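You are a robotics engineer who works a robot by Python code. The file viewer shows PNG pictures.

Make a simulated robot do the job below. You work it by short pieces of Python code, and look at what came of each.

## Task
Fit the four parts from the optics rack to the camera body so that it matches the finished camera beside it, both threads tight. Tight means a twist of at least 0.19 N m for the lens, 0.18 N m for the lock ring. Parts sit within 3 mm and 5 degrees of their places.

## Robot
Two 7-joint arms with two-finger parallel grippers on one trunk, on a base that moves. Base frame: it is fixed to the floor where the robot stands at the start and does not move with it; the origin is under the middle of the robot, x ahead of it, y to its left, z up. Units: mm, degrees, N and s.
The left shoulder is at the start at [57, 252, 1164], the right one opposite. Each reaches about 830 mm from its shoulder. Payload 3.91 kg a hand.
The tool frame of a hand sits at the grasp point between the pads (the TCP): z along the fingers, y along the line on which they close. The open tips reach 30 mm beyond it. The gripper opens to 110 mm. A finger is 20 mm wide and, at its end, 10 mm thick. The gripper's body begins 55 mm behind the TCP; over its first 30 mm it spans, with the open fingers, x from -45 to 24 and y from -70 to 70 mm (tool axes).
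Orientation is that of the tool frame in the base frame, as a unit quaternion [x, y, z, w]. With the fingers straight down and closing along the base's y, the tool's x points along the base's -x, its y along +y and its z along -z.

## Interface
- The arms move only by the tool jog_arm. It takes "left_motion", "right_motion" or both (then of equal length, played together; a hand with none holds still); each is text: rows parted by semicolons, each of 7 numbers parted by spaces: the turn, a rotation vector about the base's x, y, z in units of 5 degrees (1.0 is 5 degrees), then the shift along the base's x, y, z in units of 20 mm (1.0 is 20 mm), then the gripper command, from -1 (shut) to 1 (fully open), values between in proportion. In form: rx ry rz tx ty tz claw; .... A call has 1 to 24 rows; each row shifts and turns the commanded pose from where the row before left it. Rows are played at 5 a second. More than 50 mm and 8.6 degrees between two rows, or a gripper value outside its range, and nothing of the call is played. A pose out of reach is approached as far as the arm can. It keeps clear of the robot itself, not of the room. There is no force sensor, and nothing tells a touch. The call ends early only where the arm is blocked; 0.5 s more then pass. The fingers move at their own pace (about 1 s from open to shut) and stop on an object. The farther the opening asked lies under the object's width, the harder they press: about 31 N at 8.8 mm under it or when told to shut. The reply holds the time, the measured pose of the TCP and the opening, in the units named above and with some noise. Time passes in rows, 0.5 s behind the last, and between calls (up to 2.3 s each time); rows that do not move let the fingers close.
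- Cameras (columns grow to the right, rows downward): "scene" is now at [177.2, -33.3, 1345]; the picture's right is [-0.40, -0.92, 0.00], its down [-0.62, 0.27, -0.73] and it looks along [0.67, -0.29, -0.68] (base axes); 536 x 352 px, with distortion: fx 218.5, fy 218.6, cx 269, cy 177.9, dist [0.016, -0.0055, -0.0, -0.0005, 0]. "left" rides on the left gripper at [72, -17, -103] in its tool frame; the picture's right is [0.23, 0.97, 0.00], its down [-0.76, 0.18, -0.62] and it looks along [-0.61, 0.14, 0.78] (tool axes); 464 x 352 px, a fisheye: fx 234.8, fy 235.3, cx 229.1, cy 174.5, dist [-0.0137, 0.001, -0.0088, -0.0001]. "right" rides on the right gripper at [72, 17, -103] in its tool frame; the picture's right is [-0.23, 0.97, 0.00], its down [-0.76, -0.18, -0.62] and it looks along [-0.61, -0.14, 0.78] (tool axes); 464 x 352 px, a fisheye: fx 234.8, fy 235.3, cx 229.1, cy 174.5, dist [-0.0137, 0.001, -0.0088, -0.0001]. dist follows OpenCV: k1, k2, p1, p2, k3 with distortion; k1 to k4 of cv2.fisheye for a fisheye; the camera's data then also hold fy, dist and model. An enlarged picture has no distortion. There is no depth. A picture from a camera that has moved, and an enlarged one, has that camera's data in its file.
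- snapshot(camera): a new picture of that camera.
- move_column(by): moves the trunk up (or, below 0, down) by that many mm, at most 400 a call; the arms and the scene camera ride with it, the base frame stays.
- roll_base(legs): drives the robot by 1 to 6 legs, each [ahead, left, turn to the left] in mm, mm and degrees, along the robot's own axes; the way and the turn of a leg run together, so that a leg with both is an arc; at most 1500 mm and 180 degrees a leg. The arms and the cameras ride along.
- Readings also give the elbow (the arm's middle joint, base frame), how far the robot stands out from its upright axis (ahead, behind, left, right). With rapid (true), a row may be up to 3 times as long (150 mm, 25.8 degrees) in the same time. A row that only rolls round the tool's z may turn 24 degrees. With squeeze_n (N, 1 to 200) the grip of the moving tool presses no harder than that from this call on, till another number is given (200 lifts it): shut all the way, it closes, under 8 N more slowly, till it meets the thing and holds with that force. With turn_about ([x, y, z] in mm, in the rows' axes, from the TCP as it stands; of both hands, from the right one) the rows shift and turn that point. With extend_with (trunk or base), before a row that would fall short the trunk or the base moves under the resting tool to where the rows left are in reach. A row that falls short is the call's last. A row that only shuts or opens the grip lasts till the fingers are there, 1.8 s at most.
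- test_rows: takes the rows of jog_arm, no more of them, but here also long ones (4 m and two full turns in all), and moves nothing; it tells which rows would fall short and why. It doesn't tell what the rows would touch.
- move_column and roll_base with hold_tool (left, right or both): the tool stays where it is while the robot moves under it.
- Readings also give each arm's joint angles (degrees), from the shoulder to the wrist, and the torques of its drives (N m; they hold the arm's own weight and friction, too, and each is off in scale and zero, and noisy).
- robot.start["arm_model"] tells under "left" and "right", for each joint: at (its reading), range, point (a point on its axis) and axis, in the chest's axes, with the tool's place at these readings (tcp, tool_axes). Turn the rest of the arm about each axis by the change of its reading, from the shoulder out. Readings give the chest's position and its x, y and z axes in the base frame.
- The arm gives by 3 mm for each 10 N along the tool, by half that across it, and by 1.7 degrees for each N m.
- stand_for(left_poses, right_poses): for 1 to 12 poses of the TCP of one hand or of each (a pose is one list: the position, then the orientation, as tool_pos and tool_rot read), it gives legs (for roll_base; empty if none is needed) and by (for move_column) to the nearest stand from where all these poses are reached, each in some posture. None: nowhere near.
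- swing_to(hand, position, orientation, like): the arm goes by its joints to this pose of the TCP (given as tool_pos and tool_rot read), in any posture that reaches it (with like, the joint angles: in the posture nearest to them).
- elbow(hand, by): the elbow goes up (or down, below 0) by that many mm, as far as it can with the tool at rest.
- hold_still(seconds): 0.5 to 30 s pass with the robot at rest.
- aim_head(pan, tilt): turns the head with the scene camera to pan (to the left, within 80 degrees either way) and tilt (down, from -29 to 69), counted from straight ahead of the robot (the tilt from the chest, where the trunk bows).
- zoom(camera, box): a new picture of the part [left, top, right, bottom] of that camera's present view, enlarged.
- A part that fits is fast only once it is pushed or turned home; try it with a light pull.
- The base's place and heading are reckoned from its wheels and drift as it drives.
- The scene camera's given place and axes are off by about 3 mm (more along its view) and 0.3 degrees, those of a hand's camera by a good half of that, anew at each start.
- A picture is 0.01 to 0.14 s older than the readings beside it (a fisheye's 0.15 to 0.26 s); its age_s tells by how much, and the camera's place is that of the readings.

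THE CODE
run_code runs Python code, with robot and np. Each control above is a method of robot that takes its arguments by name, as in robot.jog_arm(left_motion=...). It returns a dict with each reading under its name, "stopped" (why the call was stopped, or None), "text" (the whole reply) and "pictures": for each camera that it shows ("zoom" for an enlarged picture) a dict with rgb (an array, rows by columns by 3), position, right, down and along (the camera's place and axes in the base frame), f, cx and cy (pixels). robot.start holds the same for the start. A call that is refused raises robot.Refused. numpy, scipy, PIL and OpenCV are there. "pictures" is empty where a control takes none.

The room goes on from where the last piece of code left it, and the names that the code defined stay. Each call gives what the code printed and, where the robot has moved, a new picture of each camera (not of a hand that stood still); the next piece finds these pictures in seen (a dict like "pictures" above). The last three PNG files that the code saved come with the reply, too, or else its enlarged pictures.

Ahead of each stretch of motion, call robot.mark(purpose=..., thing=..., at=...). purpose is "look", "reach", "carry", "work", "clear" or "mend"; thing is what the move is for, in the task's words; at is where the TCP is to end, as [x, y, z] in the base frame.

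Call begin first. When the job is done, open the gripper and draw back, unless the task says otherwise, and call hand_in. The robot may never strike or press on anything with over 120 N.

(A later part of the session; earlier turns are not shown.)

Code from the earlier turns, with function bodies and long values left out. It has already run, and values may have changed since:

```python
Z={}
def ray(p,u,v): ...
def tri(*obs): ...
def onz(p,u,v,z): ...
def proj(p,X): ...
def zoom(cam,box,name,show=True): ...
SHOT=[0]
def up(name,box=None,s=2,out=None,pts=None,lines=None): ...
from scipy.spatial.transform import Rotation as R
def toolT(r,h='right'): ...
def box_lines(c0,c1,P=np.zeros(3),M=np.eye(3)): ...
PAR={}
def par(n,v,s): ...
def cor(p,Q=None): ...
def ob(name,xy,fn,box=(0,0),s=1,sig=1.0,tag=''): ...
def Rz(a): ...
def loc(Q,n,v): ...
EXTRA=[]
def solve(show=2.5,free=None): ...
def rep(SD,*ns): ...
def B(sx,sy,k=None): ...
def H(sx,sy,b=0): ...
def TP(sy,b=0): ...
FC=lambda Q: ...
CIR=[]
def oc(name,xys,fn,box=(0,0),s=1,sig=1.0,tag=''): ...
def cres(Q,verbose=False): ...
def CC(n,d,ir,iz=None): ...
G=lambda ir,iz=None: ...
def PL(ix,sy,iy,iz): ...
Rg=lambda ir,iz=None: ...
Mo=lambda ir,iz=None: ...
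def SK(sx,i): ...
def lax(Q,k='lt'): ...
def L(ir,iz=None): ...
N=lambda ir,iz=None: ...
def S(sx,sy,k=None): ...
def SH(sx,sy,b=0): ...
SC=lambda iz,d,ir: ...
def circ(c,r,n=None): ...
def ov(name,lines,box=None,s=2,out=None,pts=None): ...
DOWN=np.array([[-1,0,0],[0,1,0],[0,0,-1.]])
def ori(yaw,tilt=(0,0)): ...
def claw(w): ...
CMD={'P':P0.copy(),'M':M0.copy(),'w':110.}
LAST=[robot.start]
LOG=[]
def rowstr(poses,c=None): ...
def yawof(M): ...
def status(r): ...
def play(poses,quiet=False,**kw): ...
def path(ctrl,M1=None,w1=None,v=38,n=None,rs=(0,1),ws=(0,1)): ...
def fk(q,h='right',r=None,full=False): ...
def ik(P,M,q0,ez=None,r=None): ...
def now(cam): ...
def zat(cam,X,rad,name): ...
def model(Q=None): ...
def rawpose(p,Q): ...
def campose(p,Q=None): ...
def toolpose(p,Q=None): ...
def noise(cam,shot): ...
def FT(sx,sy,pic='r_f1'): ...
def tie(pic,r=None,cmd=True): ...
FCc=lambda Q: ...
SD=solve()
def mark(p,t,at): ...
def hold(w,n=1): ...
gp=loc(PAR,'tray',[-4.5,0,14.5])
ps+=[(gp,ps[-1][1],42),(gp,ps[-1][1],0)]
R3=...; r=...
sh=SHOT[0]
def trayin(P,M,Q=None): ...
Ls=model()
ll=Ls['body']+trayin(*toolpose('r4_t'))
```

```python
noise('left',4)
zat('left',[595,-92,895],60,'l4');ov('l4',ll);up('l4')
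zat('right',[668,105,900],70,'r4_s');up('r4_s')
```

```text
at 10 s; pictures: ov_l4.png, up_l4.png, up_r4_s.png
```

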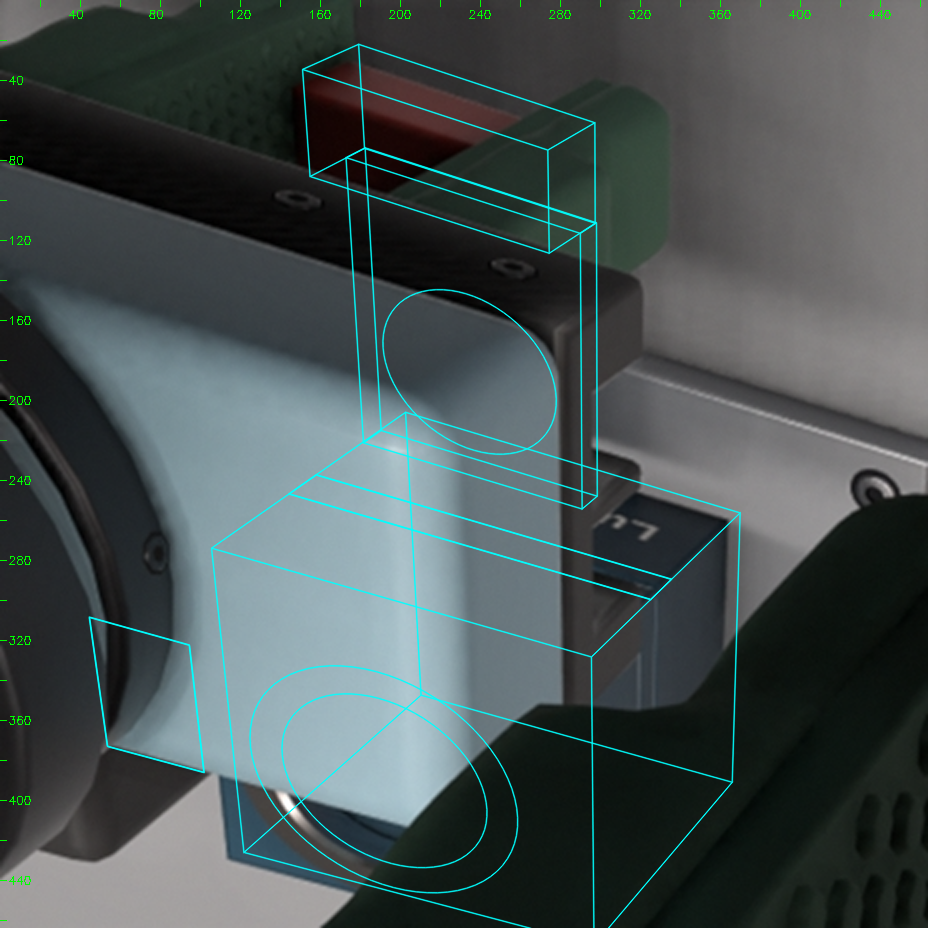

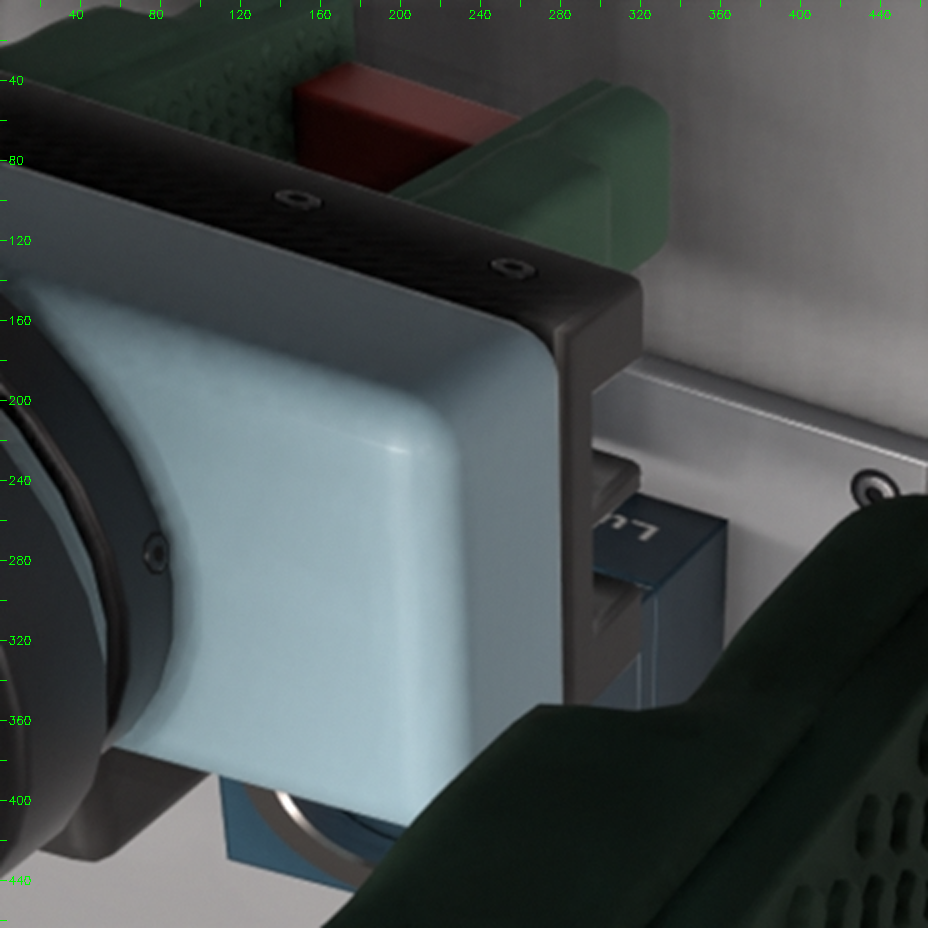

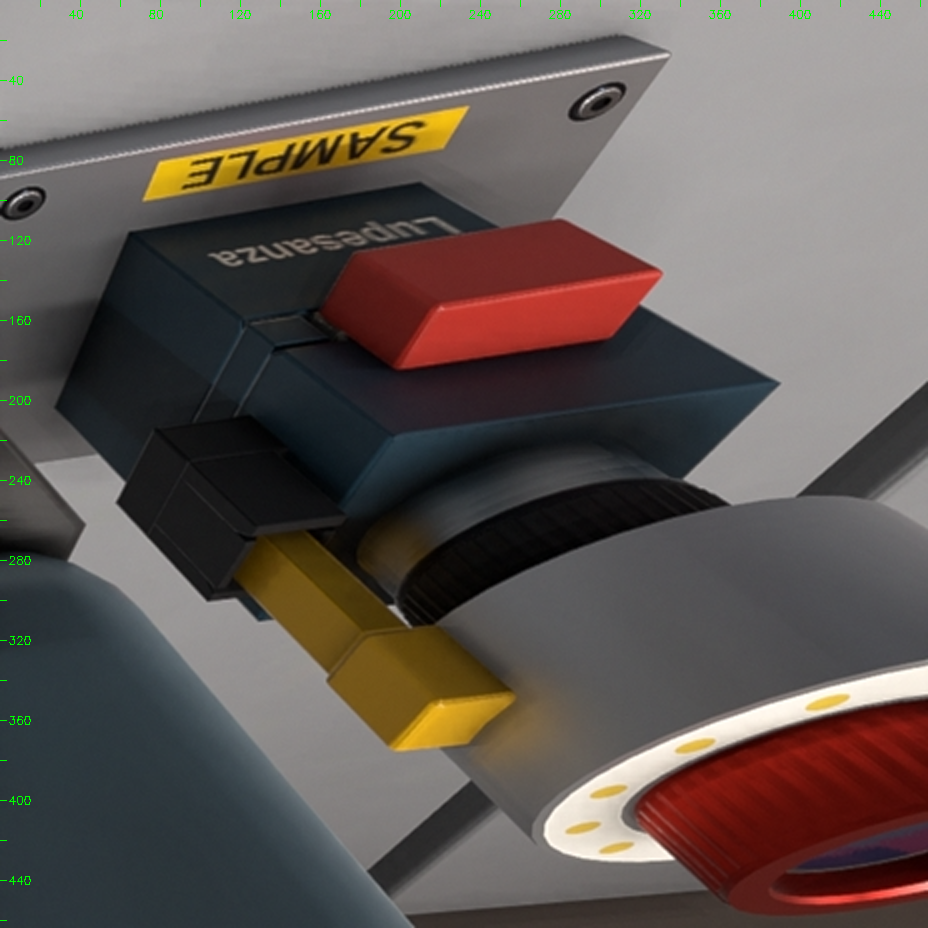

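```python
par('tin',[4.5,0,-14.5,0,0,0],[1,.3,1,.3,1,.3])
def TI(v,pic='r4_t'):
    def f(Q):
        P,M=toolpose(pic,Q);Mt=M@DOWN.T;t=Q['tin']
        return P+Mt@(t[:3]+R.from_rotvec(np.radians(t[3:])).apply(v(Q['td'])))
    return f
h=lambda sx,sy,b=0:(lambda t:[sx*t[0],sy*t[1],-b*t[2]])
for xy,f in [((227,297),h(-1,-1)),((262,401),h(1,-1)),((235,227),h(-1,-1,1))]: ob('r4_t',xy,TI(f),s=2,sig=1.5,tag='tin')
oc('r4_t',[(346,492),(534,486),(443,419),(440,561)],lambda Q:(TI(lambda t:[t[7],0,-t[5]])(Q),Q['fr'][0]),s=2,sig=.7)
ob('r4_t',(311,504),B(-1,-1,1),s=2,sig=1.5,tag='body');ob('r4_t',(784,350),lambda Q:np.r_[Q['bodyFL'],Q['zs'][1]],s=2,sig=1.5)
for xy,f in [((296,89),h(-1,-1)),((350,61),h(-1,-1,1))]: ob('l4',xy,TI(f),s=2,sig=1,tag='tin')
ob('l4',(728,520),B(-1,1,1),s=2,tag='body');ob('l4',(227,858),B(1,-1),s=2,tag='body');ob('l4',(654,587),B(-1,1,3),s=2,tag='body')
for xy,f in [((781,383),S(-1,1)),((397,435),S(-1,-1)),((421,182),S(-1,1,1)),((131,232),S(-1,-1,1)),((55,406),S(1,-1,1)),((664,272),SH(-1,1)),((439,304),SH(-1,-1)),((396,371),SH(1,-1)),((609,339),SH(1,1))]: ob('r4_s',xy,f,s=2,tag='smp')
oc('r4_s',[(616,848),(583,827),(608,791),(695,745),(827,702)],SC(0,'gd',0),s=2)
ob('s4',(389,463),B(-1,1,1),s=2,tag='body');ob('s4',(287,547),lambda Q:np.r_[Q['bodyFL'],Q['zs'][1]],s=2,sig=1.5);ob('s4',(189,251),lambda Q:np.r_[Q['bodyBL'],Q['zs'][1]],s=2,sig=1.5)
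SD=solve();rep(SD,'c_right','body','bd','tin','td','sm','smp')
def inbody(X,Q=None):
    Q=Q or PAR;return Rz(-Q['body'][3])@(X-Q['body'][:3])
print('tip centre',inbody(TI(lambda t:[t[3],0,-t[5]-t[6]/2])(PAR)),'handle top',inbody(TI(lambda t:[0,0,0])(PAR)),'slot z',-(PAR['bd'][2]+PAR['bd'][3])/2)
print('tool-cmd',toolpose('r4_t')[0]-CMD['P'],yawof(toolpose('r4_t')[1]))
```

```text
rms 0.5508901892469662
  big r2_t tray [172.75 380.75] [-1.08 -4.  ]
c_right [ 1.38  0.24 -4.54  0.02 -0.05  0.08] +- [0.29 0.41 0.79 0.07 0.08 0.08]
body [625.56 -96.02 921.32  -5.7 ] +- [0.58 0.44 0.82 0.12]
bd [24.94 54.74 20.36 27.89] +- [0.06 0.18 0.2  0.2 ]
tin [  5.44  -0.1  -15.15  -0.07  -0.14  -0.29] +- [0.46 0.21 0.74 0.29 0.51 0.27]
td [ 6.81 14.79 14.06 47.39 14.86  9.25  5.06 31.89] +- [0.06 0.05 0.2  0.23 0.1  0.27 0.53 0.2 ]
sm [ 42.83  53.67  50.69 -32.07 -12.22] +- [0.18 0.51 0.62 0.17 0.17]
smp [665.91 101.45 921.03  -5.92] +- [0.85 0.7  0.96 0.2 ]
tip centre [-33.81  -0.52 -25.53] handle top [-81.22  -0.1  -13.83] slot z -24.126682113269357
tool-cmd [-0.05  0.02  0.14] -5.938164895580574
at 10 s; pictures: none, as the robot has not moved
```

```python
noise('right',3)
sv=dict(CMD);CMD.update(R3[1]);tie('r3_t',R3[0]);CMD.update(sv)
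for xy,f in [((160,258),h(-1,-1)),((213,412),h(1,-1)),((176,154),h(-1,-1,1))]: ob('r3_t',xy,TI(f,'r3_t'),s=2,sig=2,tag='tin')
oc('r3_t',[(338,547),(617,538),(481,438),(474,649)],lambda Q:(TI(lambda t:[t[7],0,-t[5]],'r3_t')(Q),Q['fr'][0]),s=2,sig=.8)
EXTRA.append(lambda Q:(TI(lambda t:[0,0,0],'r3_t')(Q)-Q['tray'][:3])/[.3,.7,.2])
SD=solve();rep(SD,'c_right','body','tray','tin','td','sm','smp','zs')
print('tip centre',inbody(TI(lambda t:[t[3],0,-t[5]-t[6]/2])(PAR)),'handle top',inbody(TI(lambda t:[0,0,0])(PAR)),'slot z',-(PAR['bd'][2]+PAR['bd'][3])/2)
print('tool-cmd',toolpose('r4_t')[0]-CMD['P'],yawof(toolpose('r4_t')[1]))
```

```text
rms 0.5527056017367736
  big r2_t tray [172.75 380.75] [-1.06 -4.02]
c_right [ 1.28  0.12 -4.14  0.02 -0.04  0.06] +- [0.28 0.4  0.74 0.07 0.08 0.08]
body [625.83 -96.1  920.84  -5.68] +- [0.56 0.42 0.75 0.12]
tray [ 536.1  -293.49  888.65   -5.69] +- [0.44 0.37 0.7  0.14]
tin [  5.11   0.02 -14.72  -0.06   0.1   -0.33] +- [0.39 0.2  0.67 0.28 0.4  0.23]
td [ 6.82 14.8  14.06 47.41 14.87  9.24  5.06 31.88] +- [0.06 0.05 0.2  0.23 0.1  0.27 0.53 0.2 ]
sm [ 42.85  53.72  50.73 -32.09 -12.23] +- [0.17 0.51 0.62 0.17 0.17]
smp [666.22 101.52 920.47  -5.89] +- [0.84 0.7  0.89 0.2 ]
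zs [866.62 865.96] +- [0.8  0.89]
tip centre [-34.28  -0.27 -24.94] handle top [-81.67   0.2  -13.06] slot z -24.14551263354157
tool-cmd [0.12 0.1  0.01] -5.937532351530951
at 10 s; pictures: none, as the robot has not moved
```

```python
Mb=Rz(PAR['body'][3]);T0=CMD['P'].copy()
M1=ori(yawof(CMD['M'])+.45)
base=T0+Mb@[0,-.15,.7]
ps=[(base+Mb@[d,0,0],M1,0) for d in (3,8,12,15)]
r=play(ps)
zat('right',CMD['P']+Mb@[35,0,-27],45,'r5');ov('r5',model()['body']+trayin(*toolpose('r5')));up('r5')
```

```text
t 11.2 stop None P [554.5 -90.3 924.3] dP [ 0.2  -1.22  1.1 ] yaw -5.50 dR [ 0.23  0.1  -0.26] w 29.0
   q [ 106.6   40.   -88.2  100.8  -96.1   88.  -113.9] tau [16.01 -0.07  8.13  0.89 -0.09 -0.15  0.  ]
at 11 s; pictures: scene, right, ov_r5.png, up_r5.png
```

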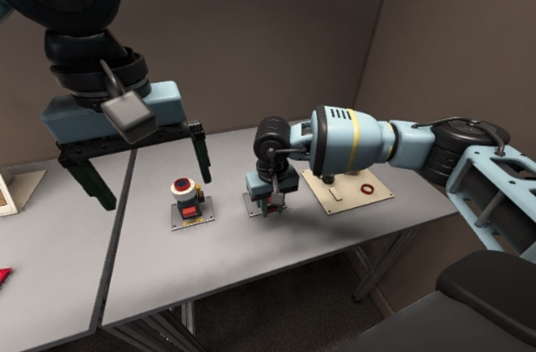

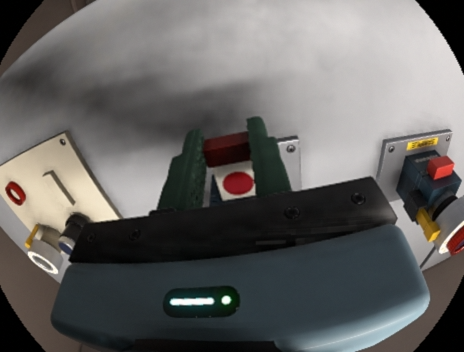

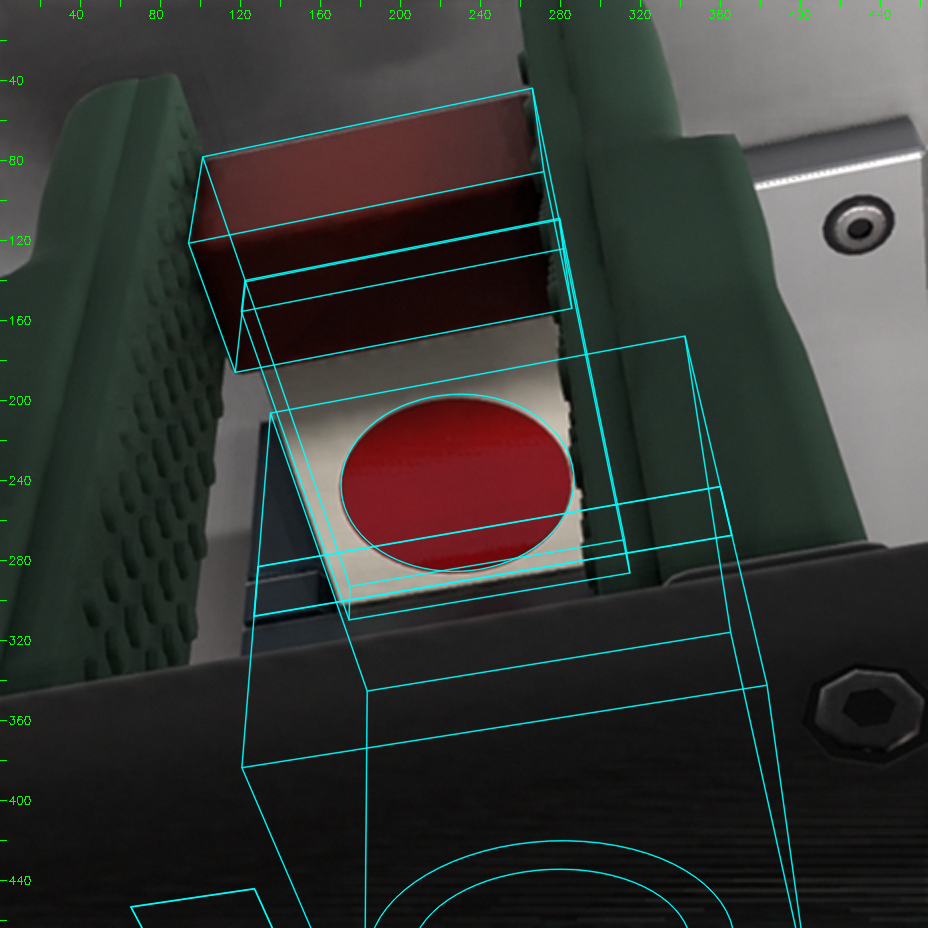

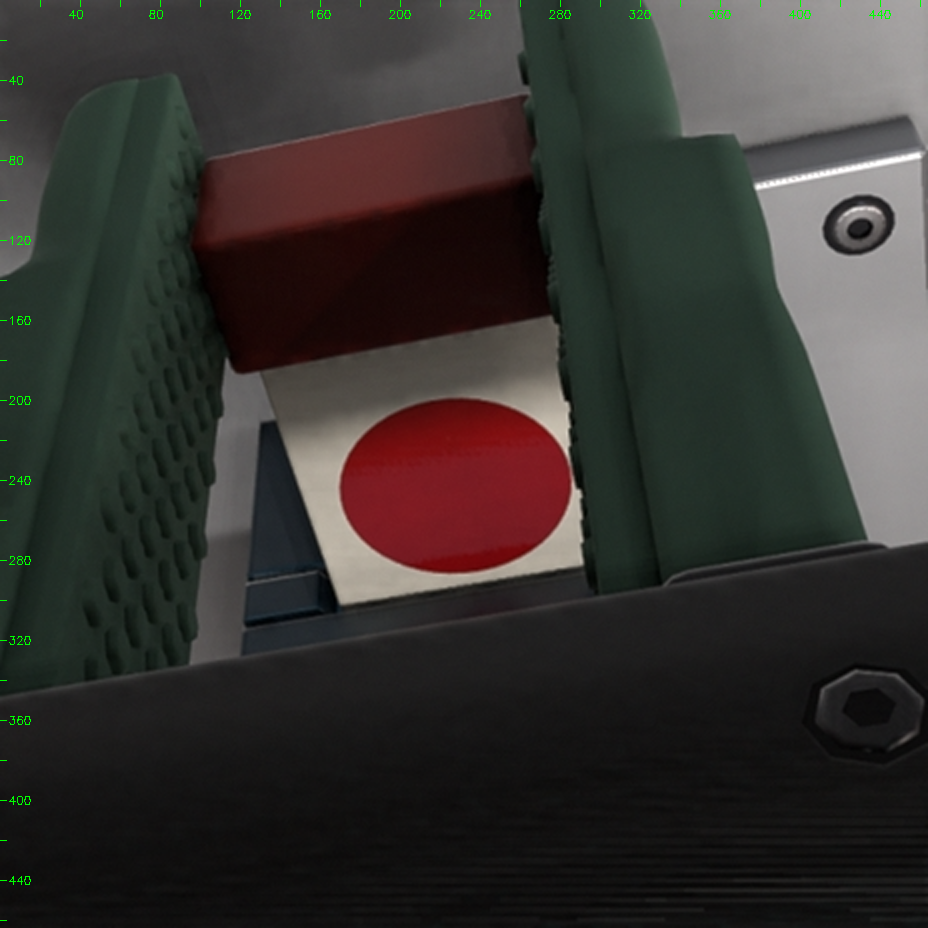

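```python
ps=[(base+Mb@[d,0,0],M1,0) for d in (21,29,37,43,47,49.5,51)]
r=play(ps)
noise('right',SHOT[0])
zat('right',CMD['P']+Mb@[10,0,-27],50,'r6');ov('r6',model()['body']+trayin(*toolpose('r6')));up('r6')
print(fk(r['right_joint angles'])[0]-CMD['P'],[fk(x['right_joint angles'],r=x)[0]-c['P'] for c,x in LOG])
```

```text
t 12.8 stop None P [589.6 -92.7 923.2] dP [-0.53 -0.05  0.  ] yaw -5.50 dR [ 0.12  0.11 -0.26] w 29.0
   q [ 107.4   36.8  -89.    91.7  -95.3   87.1 -119.6] tau [16.78  0.32  8.45  0.38  0.03 -0.32 -0.09]
[-0.94  0.09 -0.41] [array([ 0.98,  1.16, -0.42]), array([2.27, 0.75, 0.9 ]), array([1.32, 1.07, 0.29]), array([-0.94,  0.09, -0.41])]
at 13 s; pictures: scene, right, ov_r6.png, up_r6.png
```

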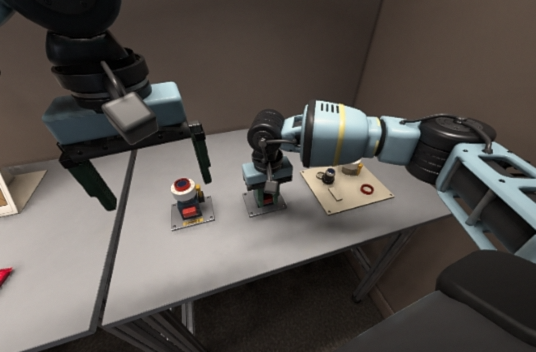

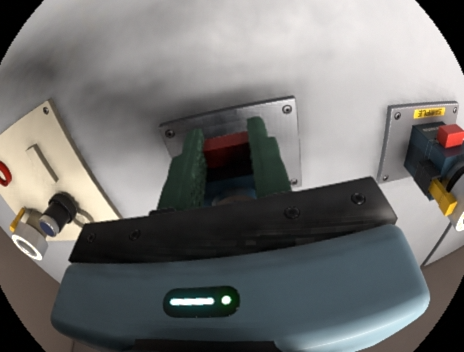

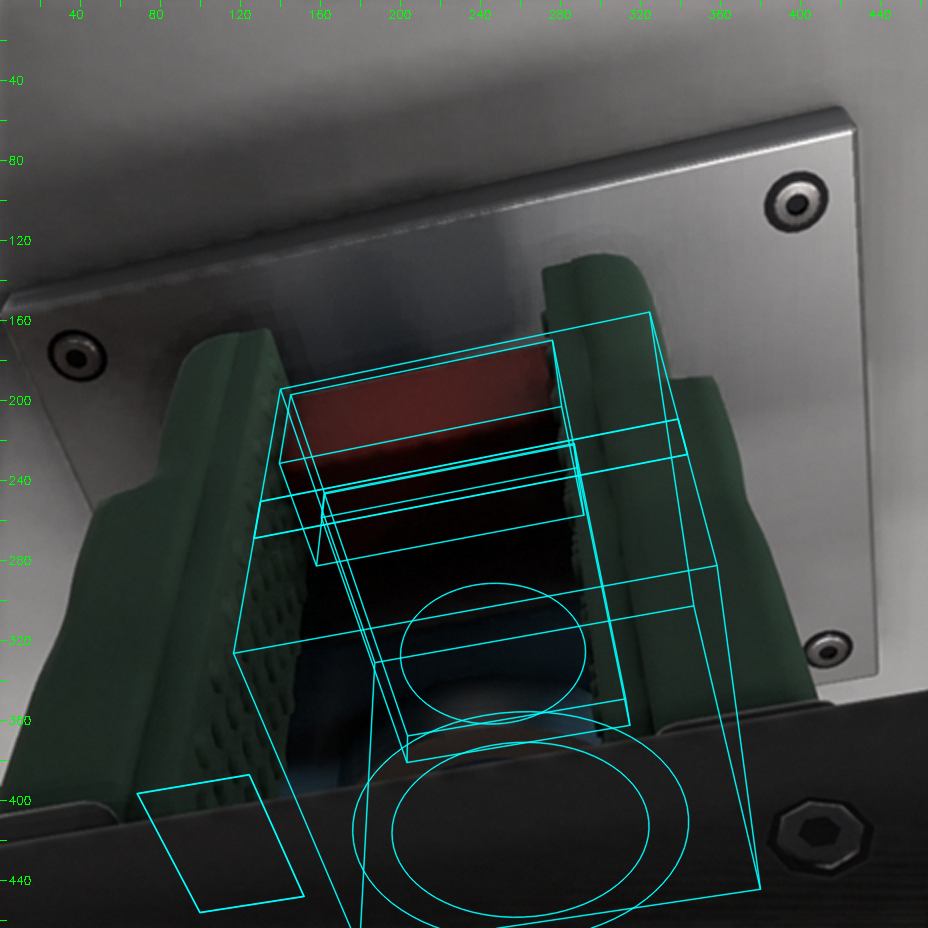

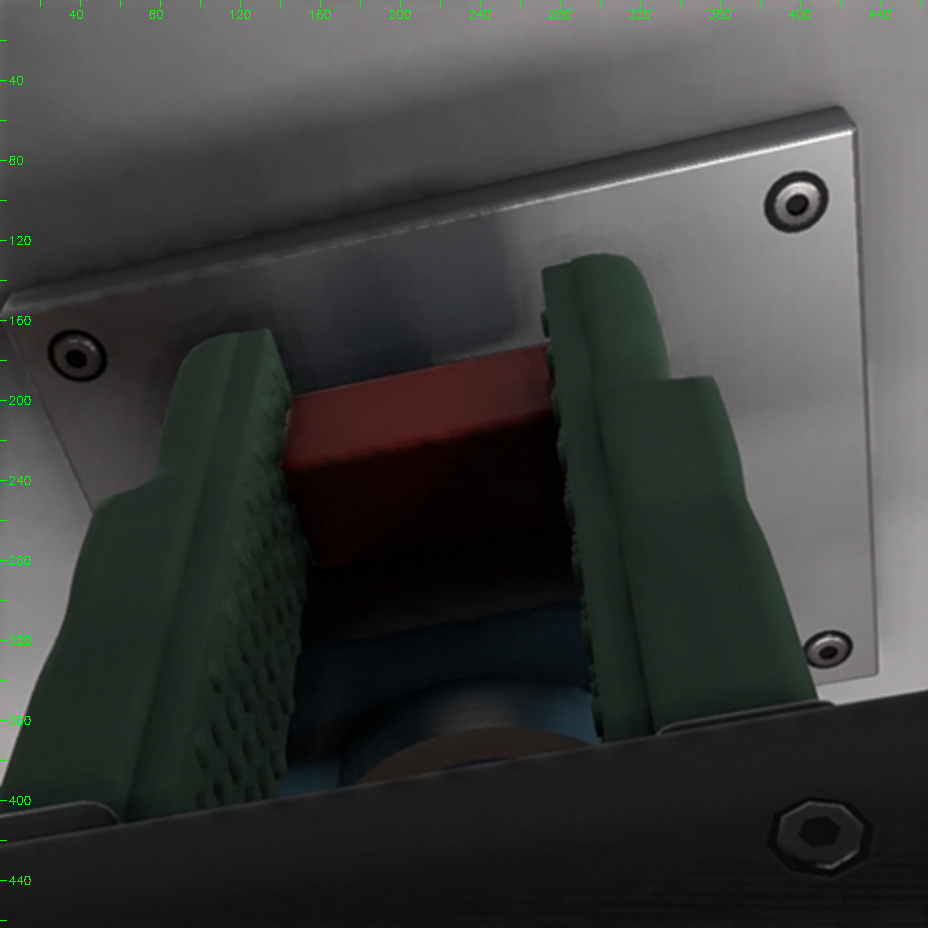

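```python
LIN=[]
def ol(name,xys,f0,f1,box=(0,0),s=1,sig=1.): LIN.append((name,(np.array(xys,float)+.5)/s-.5+np.array(box[:2]),f0,f1,sig))
def lres(Q):
    out=[np.zeros(0)]
    for name,uv,f0,f1,sig in LIN:
        a,b=proj(cor(name,Q),np.array([f0(Q),f1(Q)]));d=(b-a)/np.linalg.norm(b-a)
        out.append(((uv-a)@np.array([-d[1],d[0]]))/sig)
    return np.concatenate(out)
EXTRA.append(lres)
noise('right',5)
sv=dict(CMD);CMD.update(LOG[2][0]);tie('r5',LOG[2][1]);CMD.update(sv);tie('r6',cmd=False)
par('bodyFR',[585,-140],20)
SCR=lambda k:(lambda Q:np.r_[Q[k],Q['zs'][1]])
ob('r6',(798,202),SCR('bodyFL'),s=2,sig=1.2);ob('r6',(829,650),SCR('bodyBL'),s=2,sig=1.2);ob('r6',(77,356),SCR('bodyFR'),s=2,sig=1.2)
ob('s_body',(362,227),SCR('bodyFR'),sig=1.2);ob('s1_b',(882,586),SCR('bodyFR'),s=2,sig=1.2)
oc('r6',[(500,727),(400,752),(580,738)],Mo(0,2),s=2);ol('r6',[(310,646),(580,602)],B(-1,-1),B(-1,1),s=2)
ob('r5',(860,226),SCR('bodyFL'),s=2,sig=1.5);ob('r5',(261,423),B(-1,-1,1),s=2);ob('r5',(243,632),B(-1,-1,2),s=2);ol('r5',[(345,615),(580,574)],B(-1,-1,2),B(-1,1,2),s=2,sig=1.5)
SD=solve();rep(SD,'c_right','body','tin','sm')
for n in ['r5','r6']: print(n,'handle top',inbody(TI(lambda t:[0,0,0],n)(PAR)))
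print('tool-cmd',Rz(5.7)@(toolpose('r6')[0]-CMD['P']),Rz(5.7)@(toolpose('r5')[0]-LOG[2][0]['P']))
```

```text
rms 0.5525298106119989
  big r2_t tray [172.75 380.75] [-1.09 -3.97]
c_right [ 1.4   0.04 -3.97  0.   -0.09  0.17] +- [0.28 0.4  0.72 0.07 0.08 0.07]
body [626.33 -96.83 921.15  -5.81] +- [0.51 0.35 0.74 0.12]
tin [  5.03   0.03 -14.61  -0.04   0.18  -0.42] +- [0.38 0.2  0.66 0.28 0.4  0.24]
sm [ 42.77  53.62  50.63 -32.05 -12.21] +- [0.17 0.51 0.62 0.17 0.17]
r5 handle top [-68.99   0.4  -12.75]
r6 handle top [-32.51   0.36 -12.75]
tool-cmd [-1.07 -0.21 -0.17] [-1.55 -0.12 -0.18]
at 13 s; pictures: none, as the robot has not moved
```

```python
mark('work','filter tray',base+Mb@[52.8,0,0])
r=play([(base+Mb@[d,0,0],M1,0) for d in (52,52.8)])
print(fk(r['right_joint angles'])[0]-CMD['P'])
noise('right',SHOT[0])
p=zoom('right',[0,0,1,1],'tmp',False) if False else None
zat('right',CMD['P']+Mb@[8,0,-27],50,'r7');up('r7')
```

```text
t 13.3 stop None P [589.7 -92.7 923.3] dP [-2.22  0.12  0.1 ] yaw -5.62 dR [ 0.12  0.22 -0.38] w 29.0
   q [ 107.4   36.7  -89.    91.4  -95.2   87.2 -119.7] tau [17.59 -0.33  8.67 -0.82 -0.77 -0.79 -0.15]
[-1.88 -0.09 -0.97]
at 13 s; pictures: scene, up_r7.png
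```

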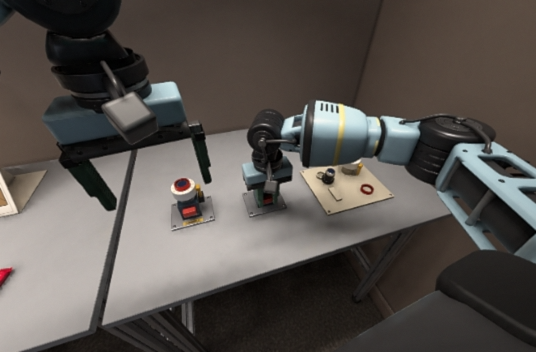

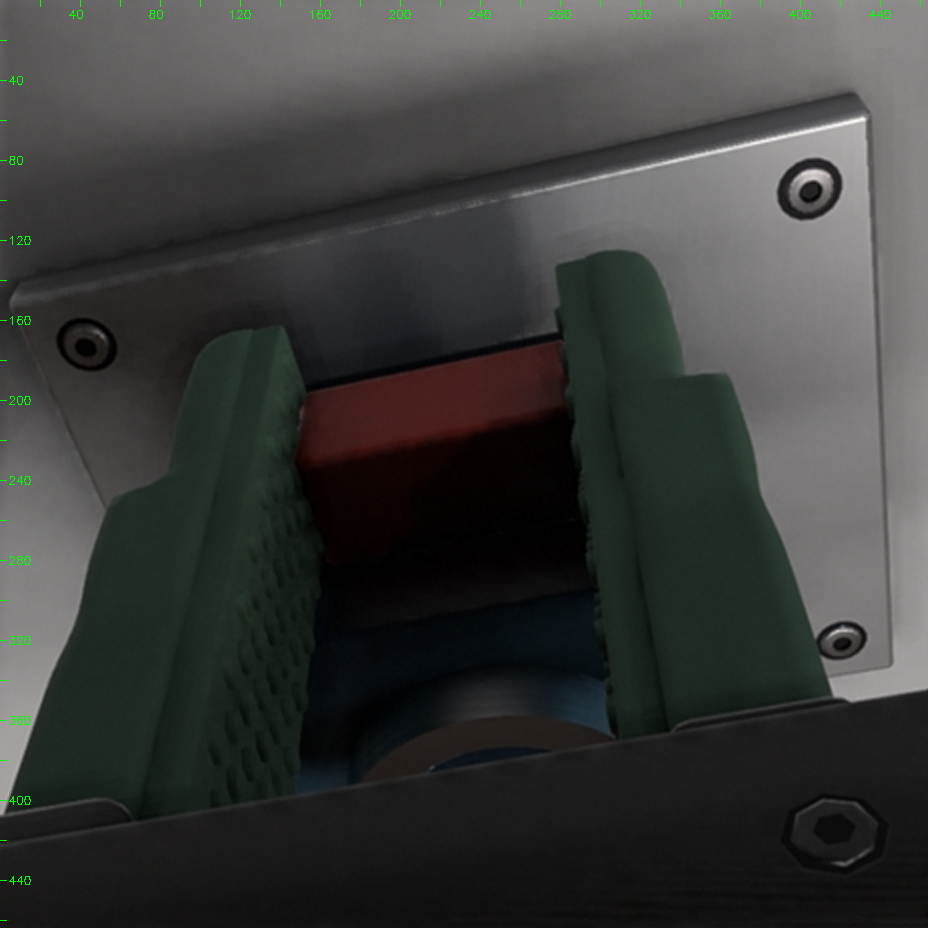

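```python
tie('r7',cmd=False)
ob('r7',(811,189),SCR('bodyFL'),s=2,sig=1.2);ob('r7',(843,641),SCR('bodyBL'),s=2,sig=1.2);ob('r7',(87,345),SCR('bodyFR'),s=2,sig=1.2)
zat('right',PAR['lens']-[0,0,22],40,'r7_l');ov('r7_l',model()['lens']);up('r7_l')
noise('scene',7);zat('scene',PAR['lens']-[0,0,22],45,'s7_l');up('s7_l',[100,0,440,351],2.8)
```

```text
at 13 s; pictures: ov_r7_l.png, up_r7_l.png, up_s7_l.png
```

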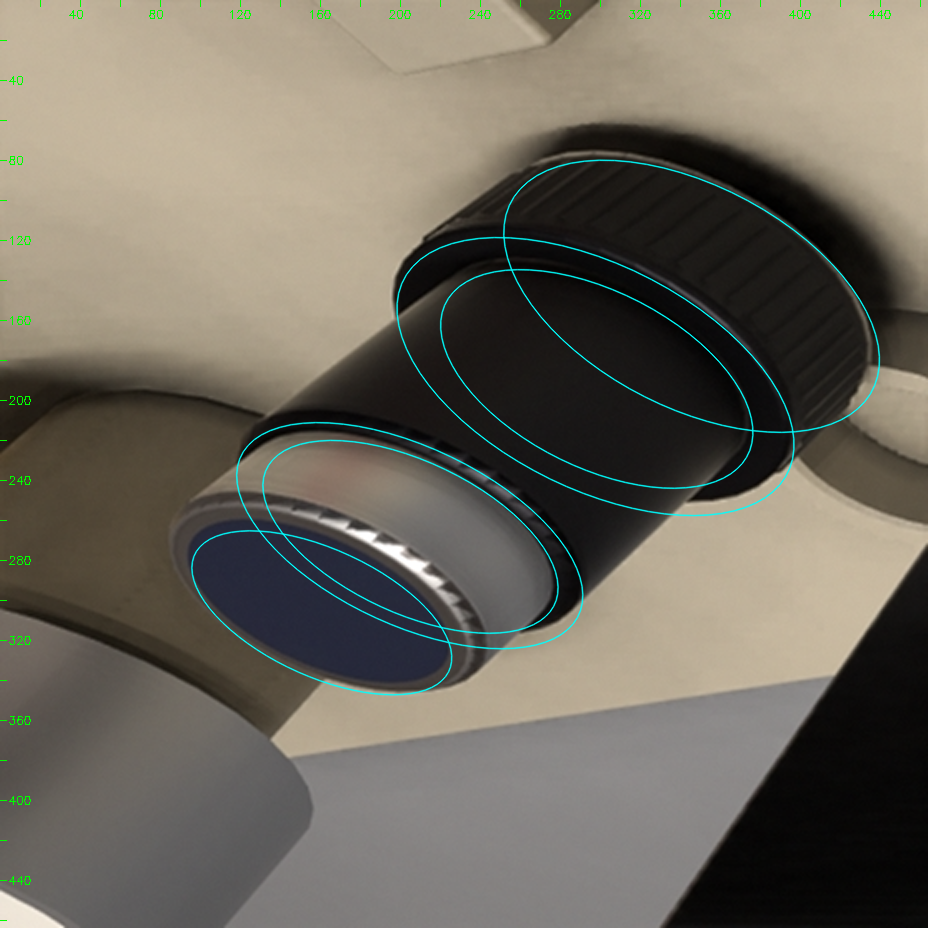

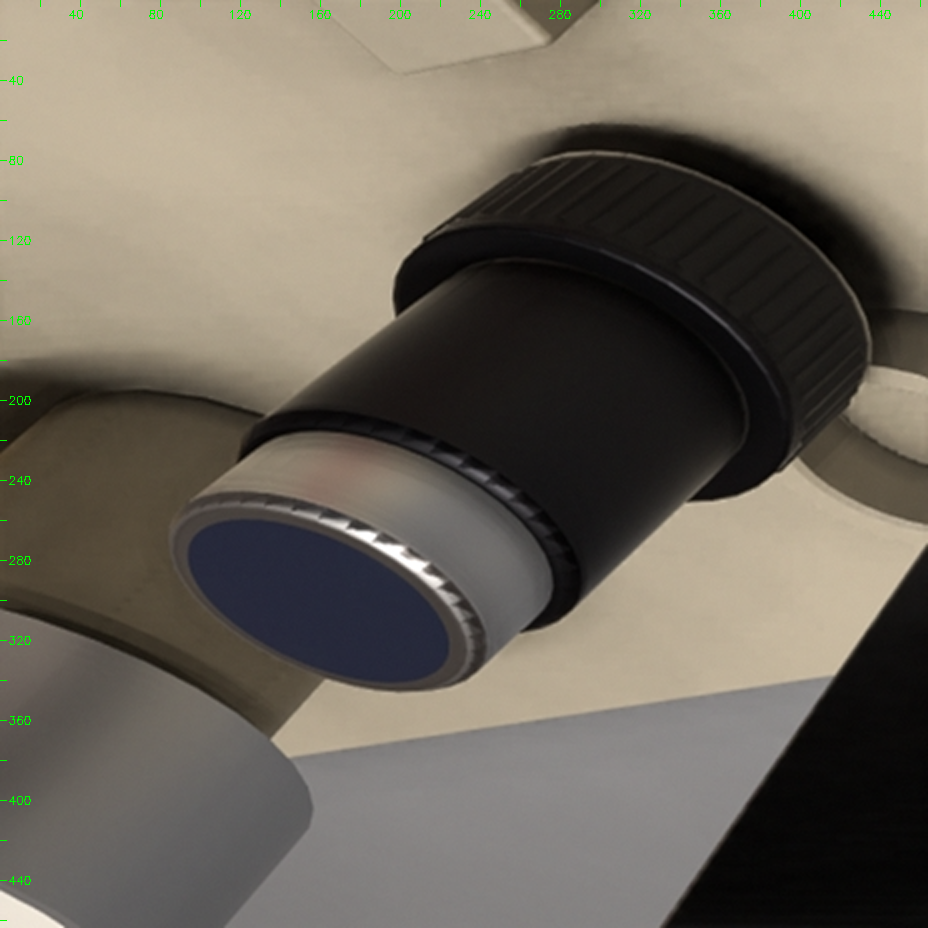

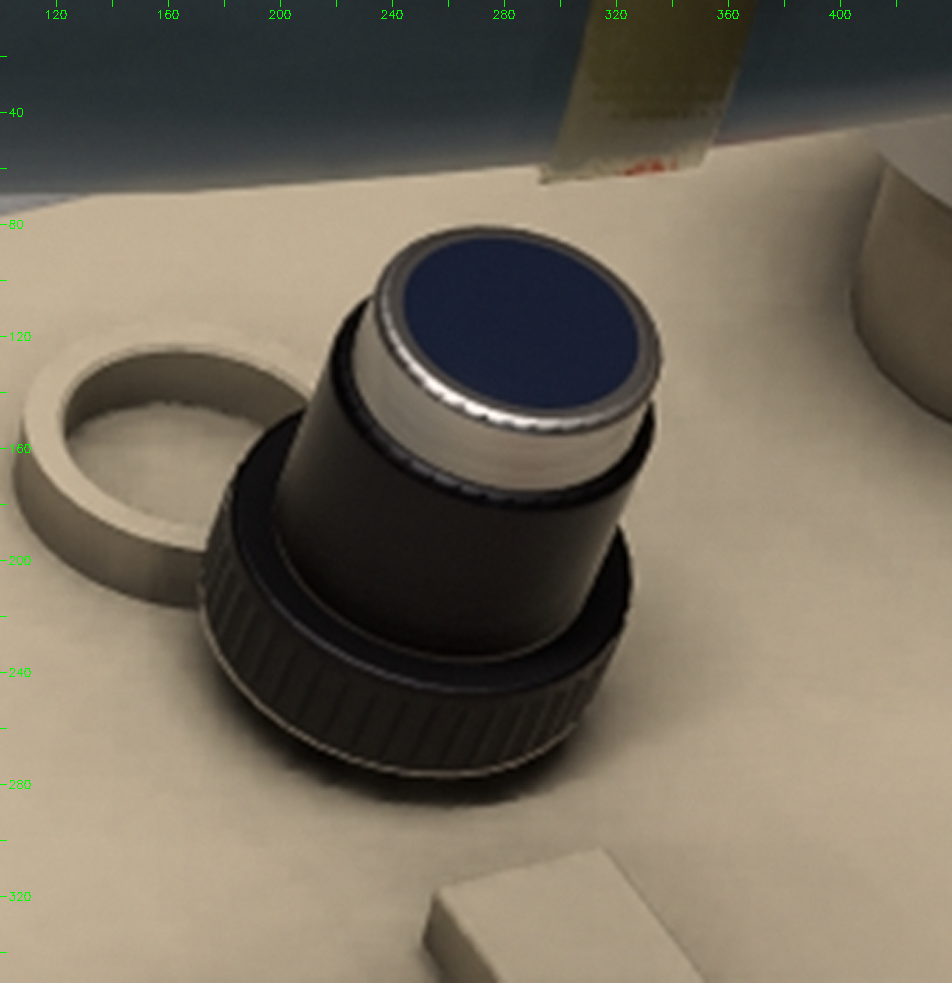

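```python
oc('r7_l',[(188,560),(450,643),(250,519),(390,683)],L(0),s=2,sig=.8)
oc('r7_l',[(600,150),(760,205),(872,350)],L(3,6),s=2);oc('r7_l',[(392,295),(490,224),(715,500),(660,282)],L(3,5),s=2,sig=1.5)
oc('r7_l',[(520,260),(745,410)],L(2,5),s=2,sig=1.5);oc('r7_l',[(239,452),(320,409),(581,580),(530,631)],L(2,4),s=2,sig=1.5);oc('r7_l',[(325,431),(553,580),(470,478)],L(1,4),s=2,sig=1.5)
a=dict(box=(100,0),s=2.8,sig=1.2)
oc('s7_l',[(403,303),(640,343),(490,237),(548,409)],L(0),**a);oc('s7_l',[(200,590),(290,723),(440,779),(560,735)],L(3,6),**a);oc('s7_l',[(633,580),(470,692),(232,505)],L(3,5),**a);oc('s7_l',[(470,659)],L(2,5),**a)
CIR[:]=[c for c in CIR if not(c[0]=='l_tray' and len(c[1])==3 and abs(c[1][0][0]-234.75)<1)]
SD=solve();cres(PAR,True);rep(SD,'c_right','body','lens','lt','ld','light','ring','zs')
print('handle',inbody(TI(lambda t:[0,0,0],'r7')(PAR)))
n=lax(PAR);gl=PAR['lens']-n*11;Ml=ori(-3,PAR['lt']);prel=gl+n*45
print(gl,prel)
c0=CMD['P'].copy()
sv=dict(CMD)
first=[(c0+Mb@[-2,0,0],M1,46)]
CMD.update(P=first[0][0],w=46)
ps=first+path([c0+[-7,1,50],c0+[-10,0,85],prel+[-10,20,45],prel],Ml,56,rs=(.25,1),ws=(0,.3))
CMD.update(sv)
for p,m,w in ps: print(p,inbody(p),round(w))
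print(robot.test_rows(right_motion=rowstr(ps+[(gl,Ml,56)]))['text'])
```

```text
rms 0.5477879613104216
  big r2_t tray [172.75 380.75] [-1.04 -4.03]
  circ r_ring  [ 6.09 -1.82 -1.12]
  circ r2_l  [ 1.12  0.29 -3.05]
c_right [ 1.42  0.02 -3.98 -0.   -0.1   0.15] +- [0.26 0.4  0.7  0.07 0.07 0.07]
body [626.23 -96.84 921.1   -5.8 ] +- [0.5  0.33 0.73 0.12]
lens [ 610.37 -309.21  914.57] +- [0.48 0.38 0.7 ]
lt [ 1.28 -6.84] +- [0.22 0.22]
ld [10.77 12.55 14.91 18.94  9.09 29.9  42.16] +- [0.06 0.16 0.08 0.08 0.17 0.16 0.2 ]
light [ 629.74 -398.97  921.03 -151.41] +- [0.57 0.49 0.73 0.69]
ring [ 534.65 -394.12  877.59] +- [0.69 0.48 0.95]
zs [866.97 866.38] +- [0.78 0.86]
handle [-31.65   0.37 -12.25]
[ 611.68 -308.96  903.65] [ 606.32 -309.96  948.32]
[589.93 -92.63 923.2 ] [-36.55   0.52   2.09] 46
[588.31 -92.91 939.85] [-38.12   0.08  18.75] 48
[586.67 -99.46 961.59] [-39.1   -6.61  40.49] 51
[ 586.58 -121.44  978.74] [-36.96 -28.48  57.64] 54
[ 588.12 -152.58  986.35] [-32.28 -59.31  65.24] 56
[ 590.54 -186.66  987.81] [-26.42 -92.97  66.7 ] 56
[ 593.49 -220.64  985.12] [ -20.06 -126.47   64.02] 56
[ 596.71 -252.12  979.3 ] [ -13.67 -157.47   58.2 ] 56
[ 600.03 -278.96  970.95] [  -7.65 -183.83   49.85] 56
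[ 603.31 -299.08  960.42] [  -2.35 -203.52   39.32] 56
[ 606.32 -309.96  948.32] [   1.75 -214.04   27.21] 56
every row is in reach
at 13 s; pictures: scene
```

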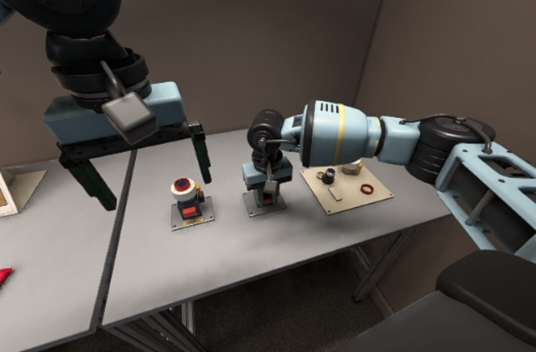

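```python
mark('clear','filter tray',c0+Mb@[-1,0,0])
r=play([(c0+Mb@[-1,0,0],M1,0),(c0+Mb@[-1,0,0],M1,46)],quiet=True);print(r['right_gripper_width'])
if r['right_gripper_width']>40:
    mark('reach','lens',gl)
    r=play(path([c0+[-7,1,50],c0+[-10,0,85],prel+[-10,20,45],prel],Ml,56,rs=(.25,1),ws=(0,.3)))
    sh=SHOT[0];noise('right',sh);noise('scene',sh);noise('left',sh)
    zat('right',PAR['lens']-n*20,36,'r9_l');tie('r9_l');ov('r9_l',model()['lens']);up('r9_l')
    zat('scene',loc(PAR,'body',[-10,0,-15]),55,'s9_b');up('s9_b')
```

```text
45.4
t 16.5 stop None P [ 608.2 -308.9  948.7] dP [1.88 1.06 0.38] yaw -2.77 dR [ 0.02 -0.19  0.13] w 56.4
   q [ 108.6   60.4  -86.1   87.5  -94.8   82.  -149.9] tau [13.71  1.7   8.03  0.03 -0.11 -0.11 -0.01]
at 16 s; pictures: scene, right, ov_r9_l.png, up_r9_l.png, up_s9_b.png
```

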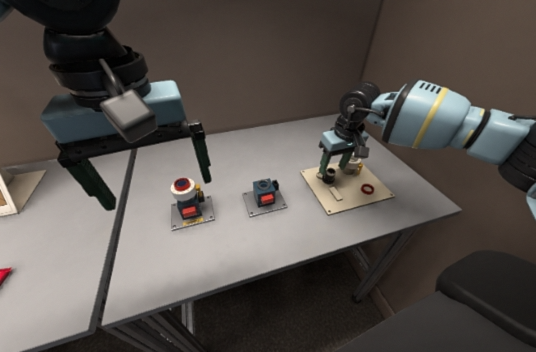

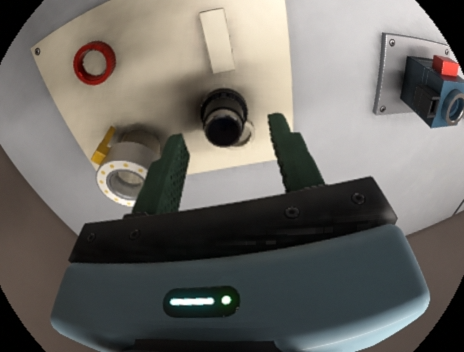

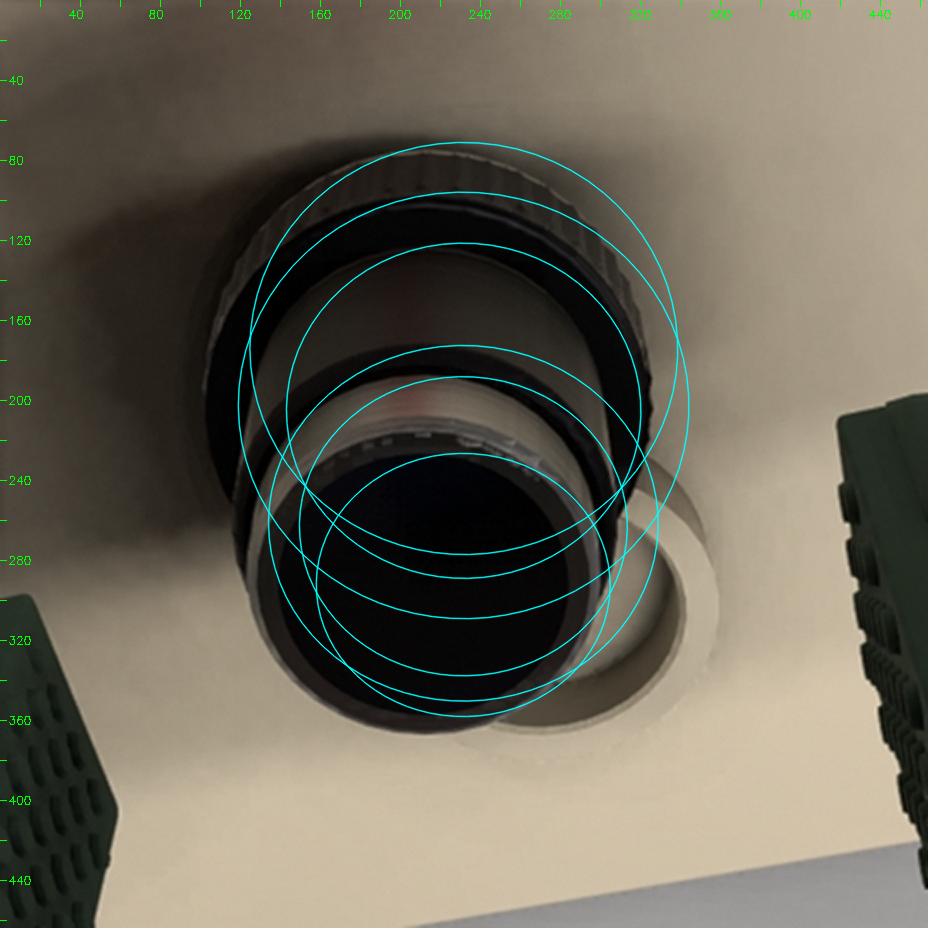

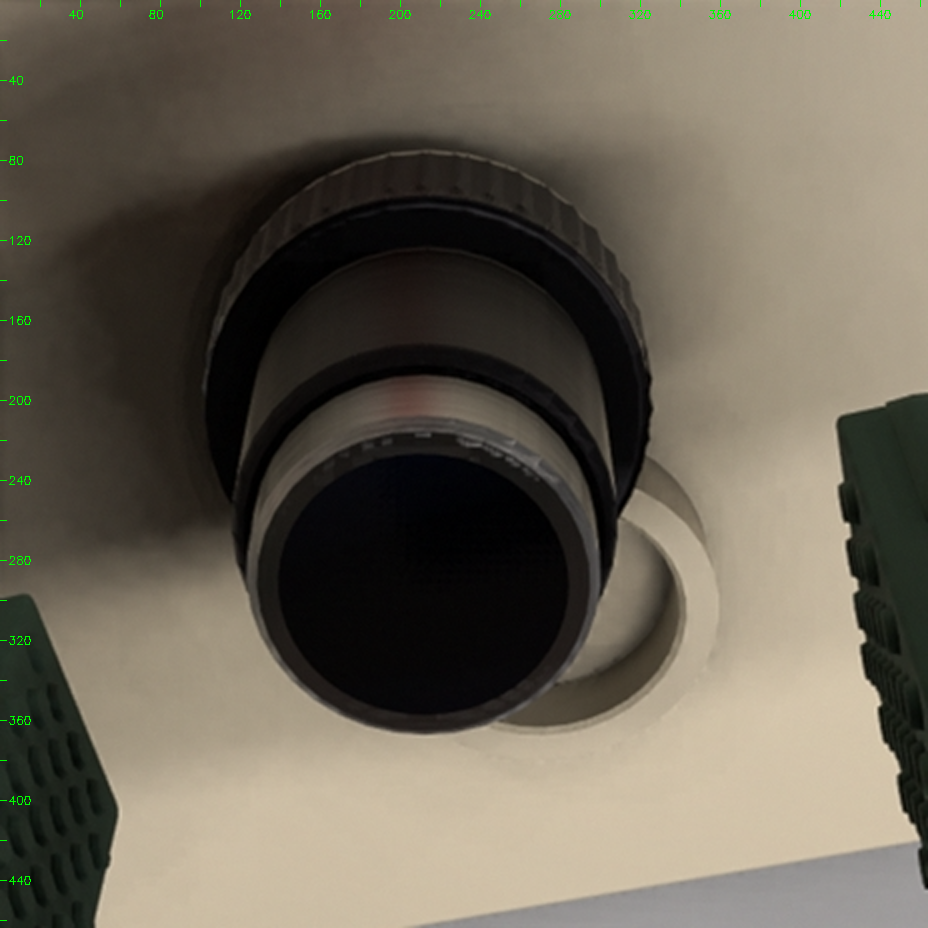

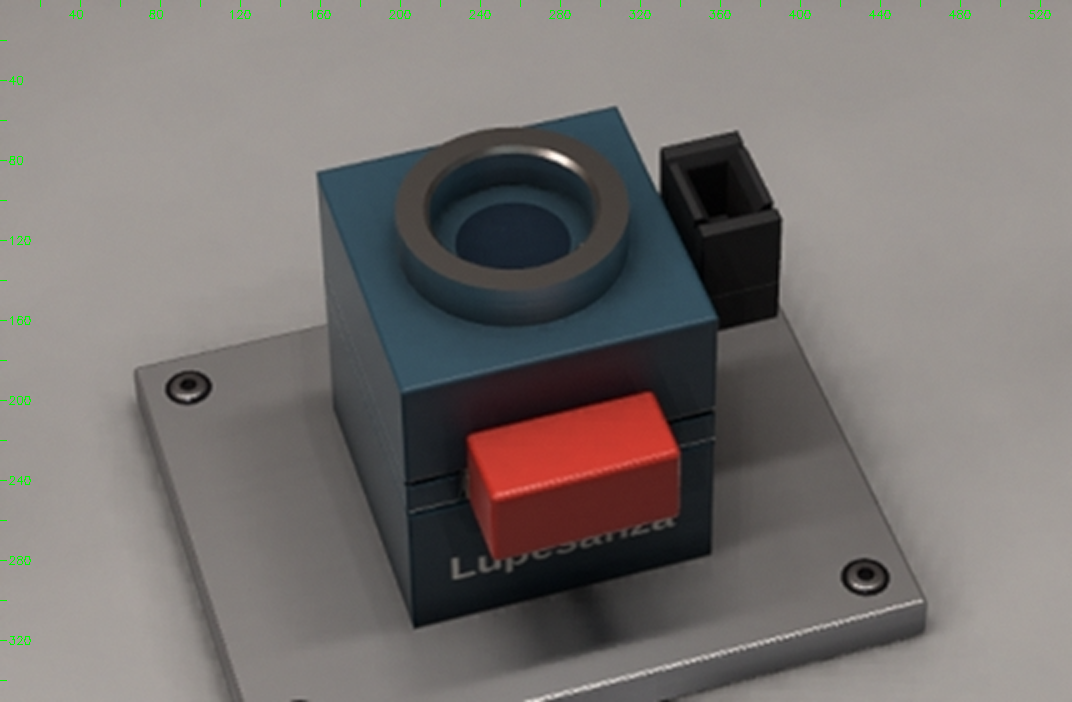

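```python
print(toolpose('r9_l')[0]-CMD['P'],fk(r['right_joint angles'])[0]-CMD['P'])
zat('right',PAR['ring']-[0,0,5],28,'r9_r');up('r9_r')
zat('right',PAR['light'][:3]-[8,5,15],48,'r9_g');up('r9_g')
zat('right',loc(PAR,'body',[-15,-10,-25]),55,'r9_b');up('r9_b')
```

```text
[ 0.63 -0.89  0.51] [0.04 0.67 0.7 ]
at 16 s; pictures: up_r9_r.png, up_r9_g.png, up_r9_b.png
```

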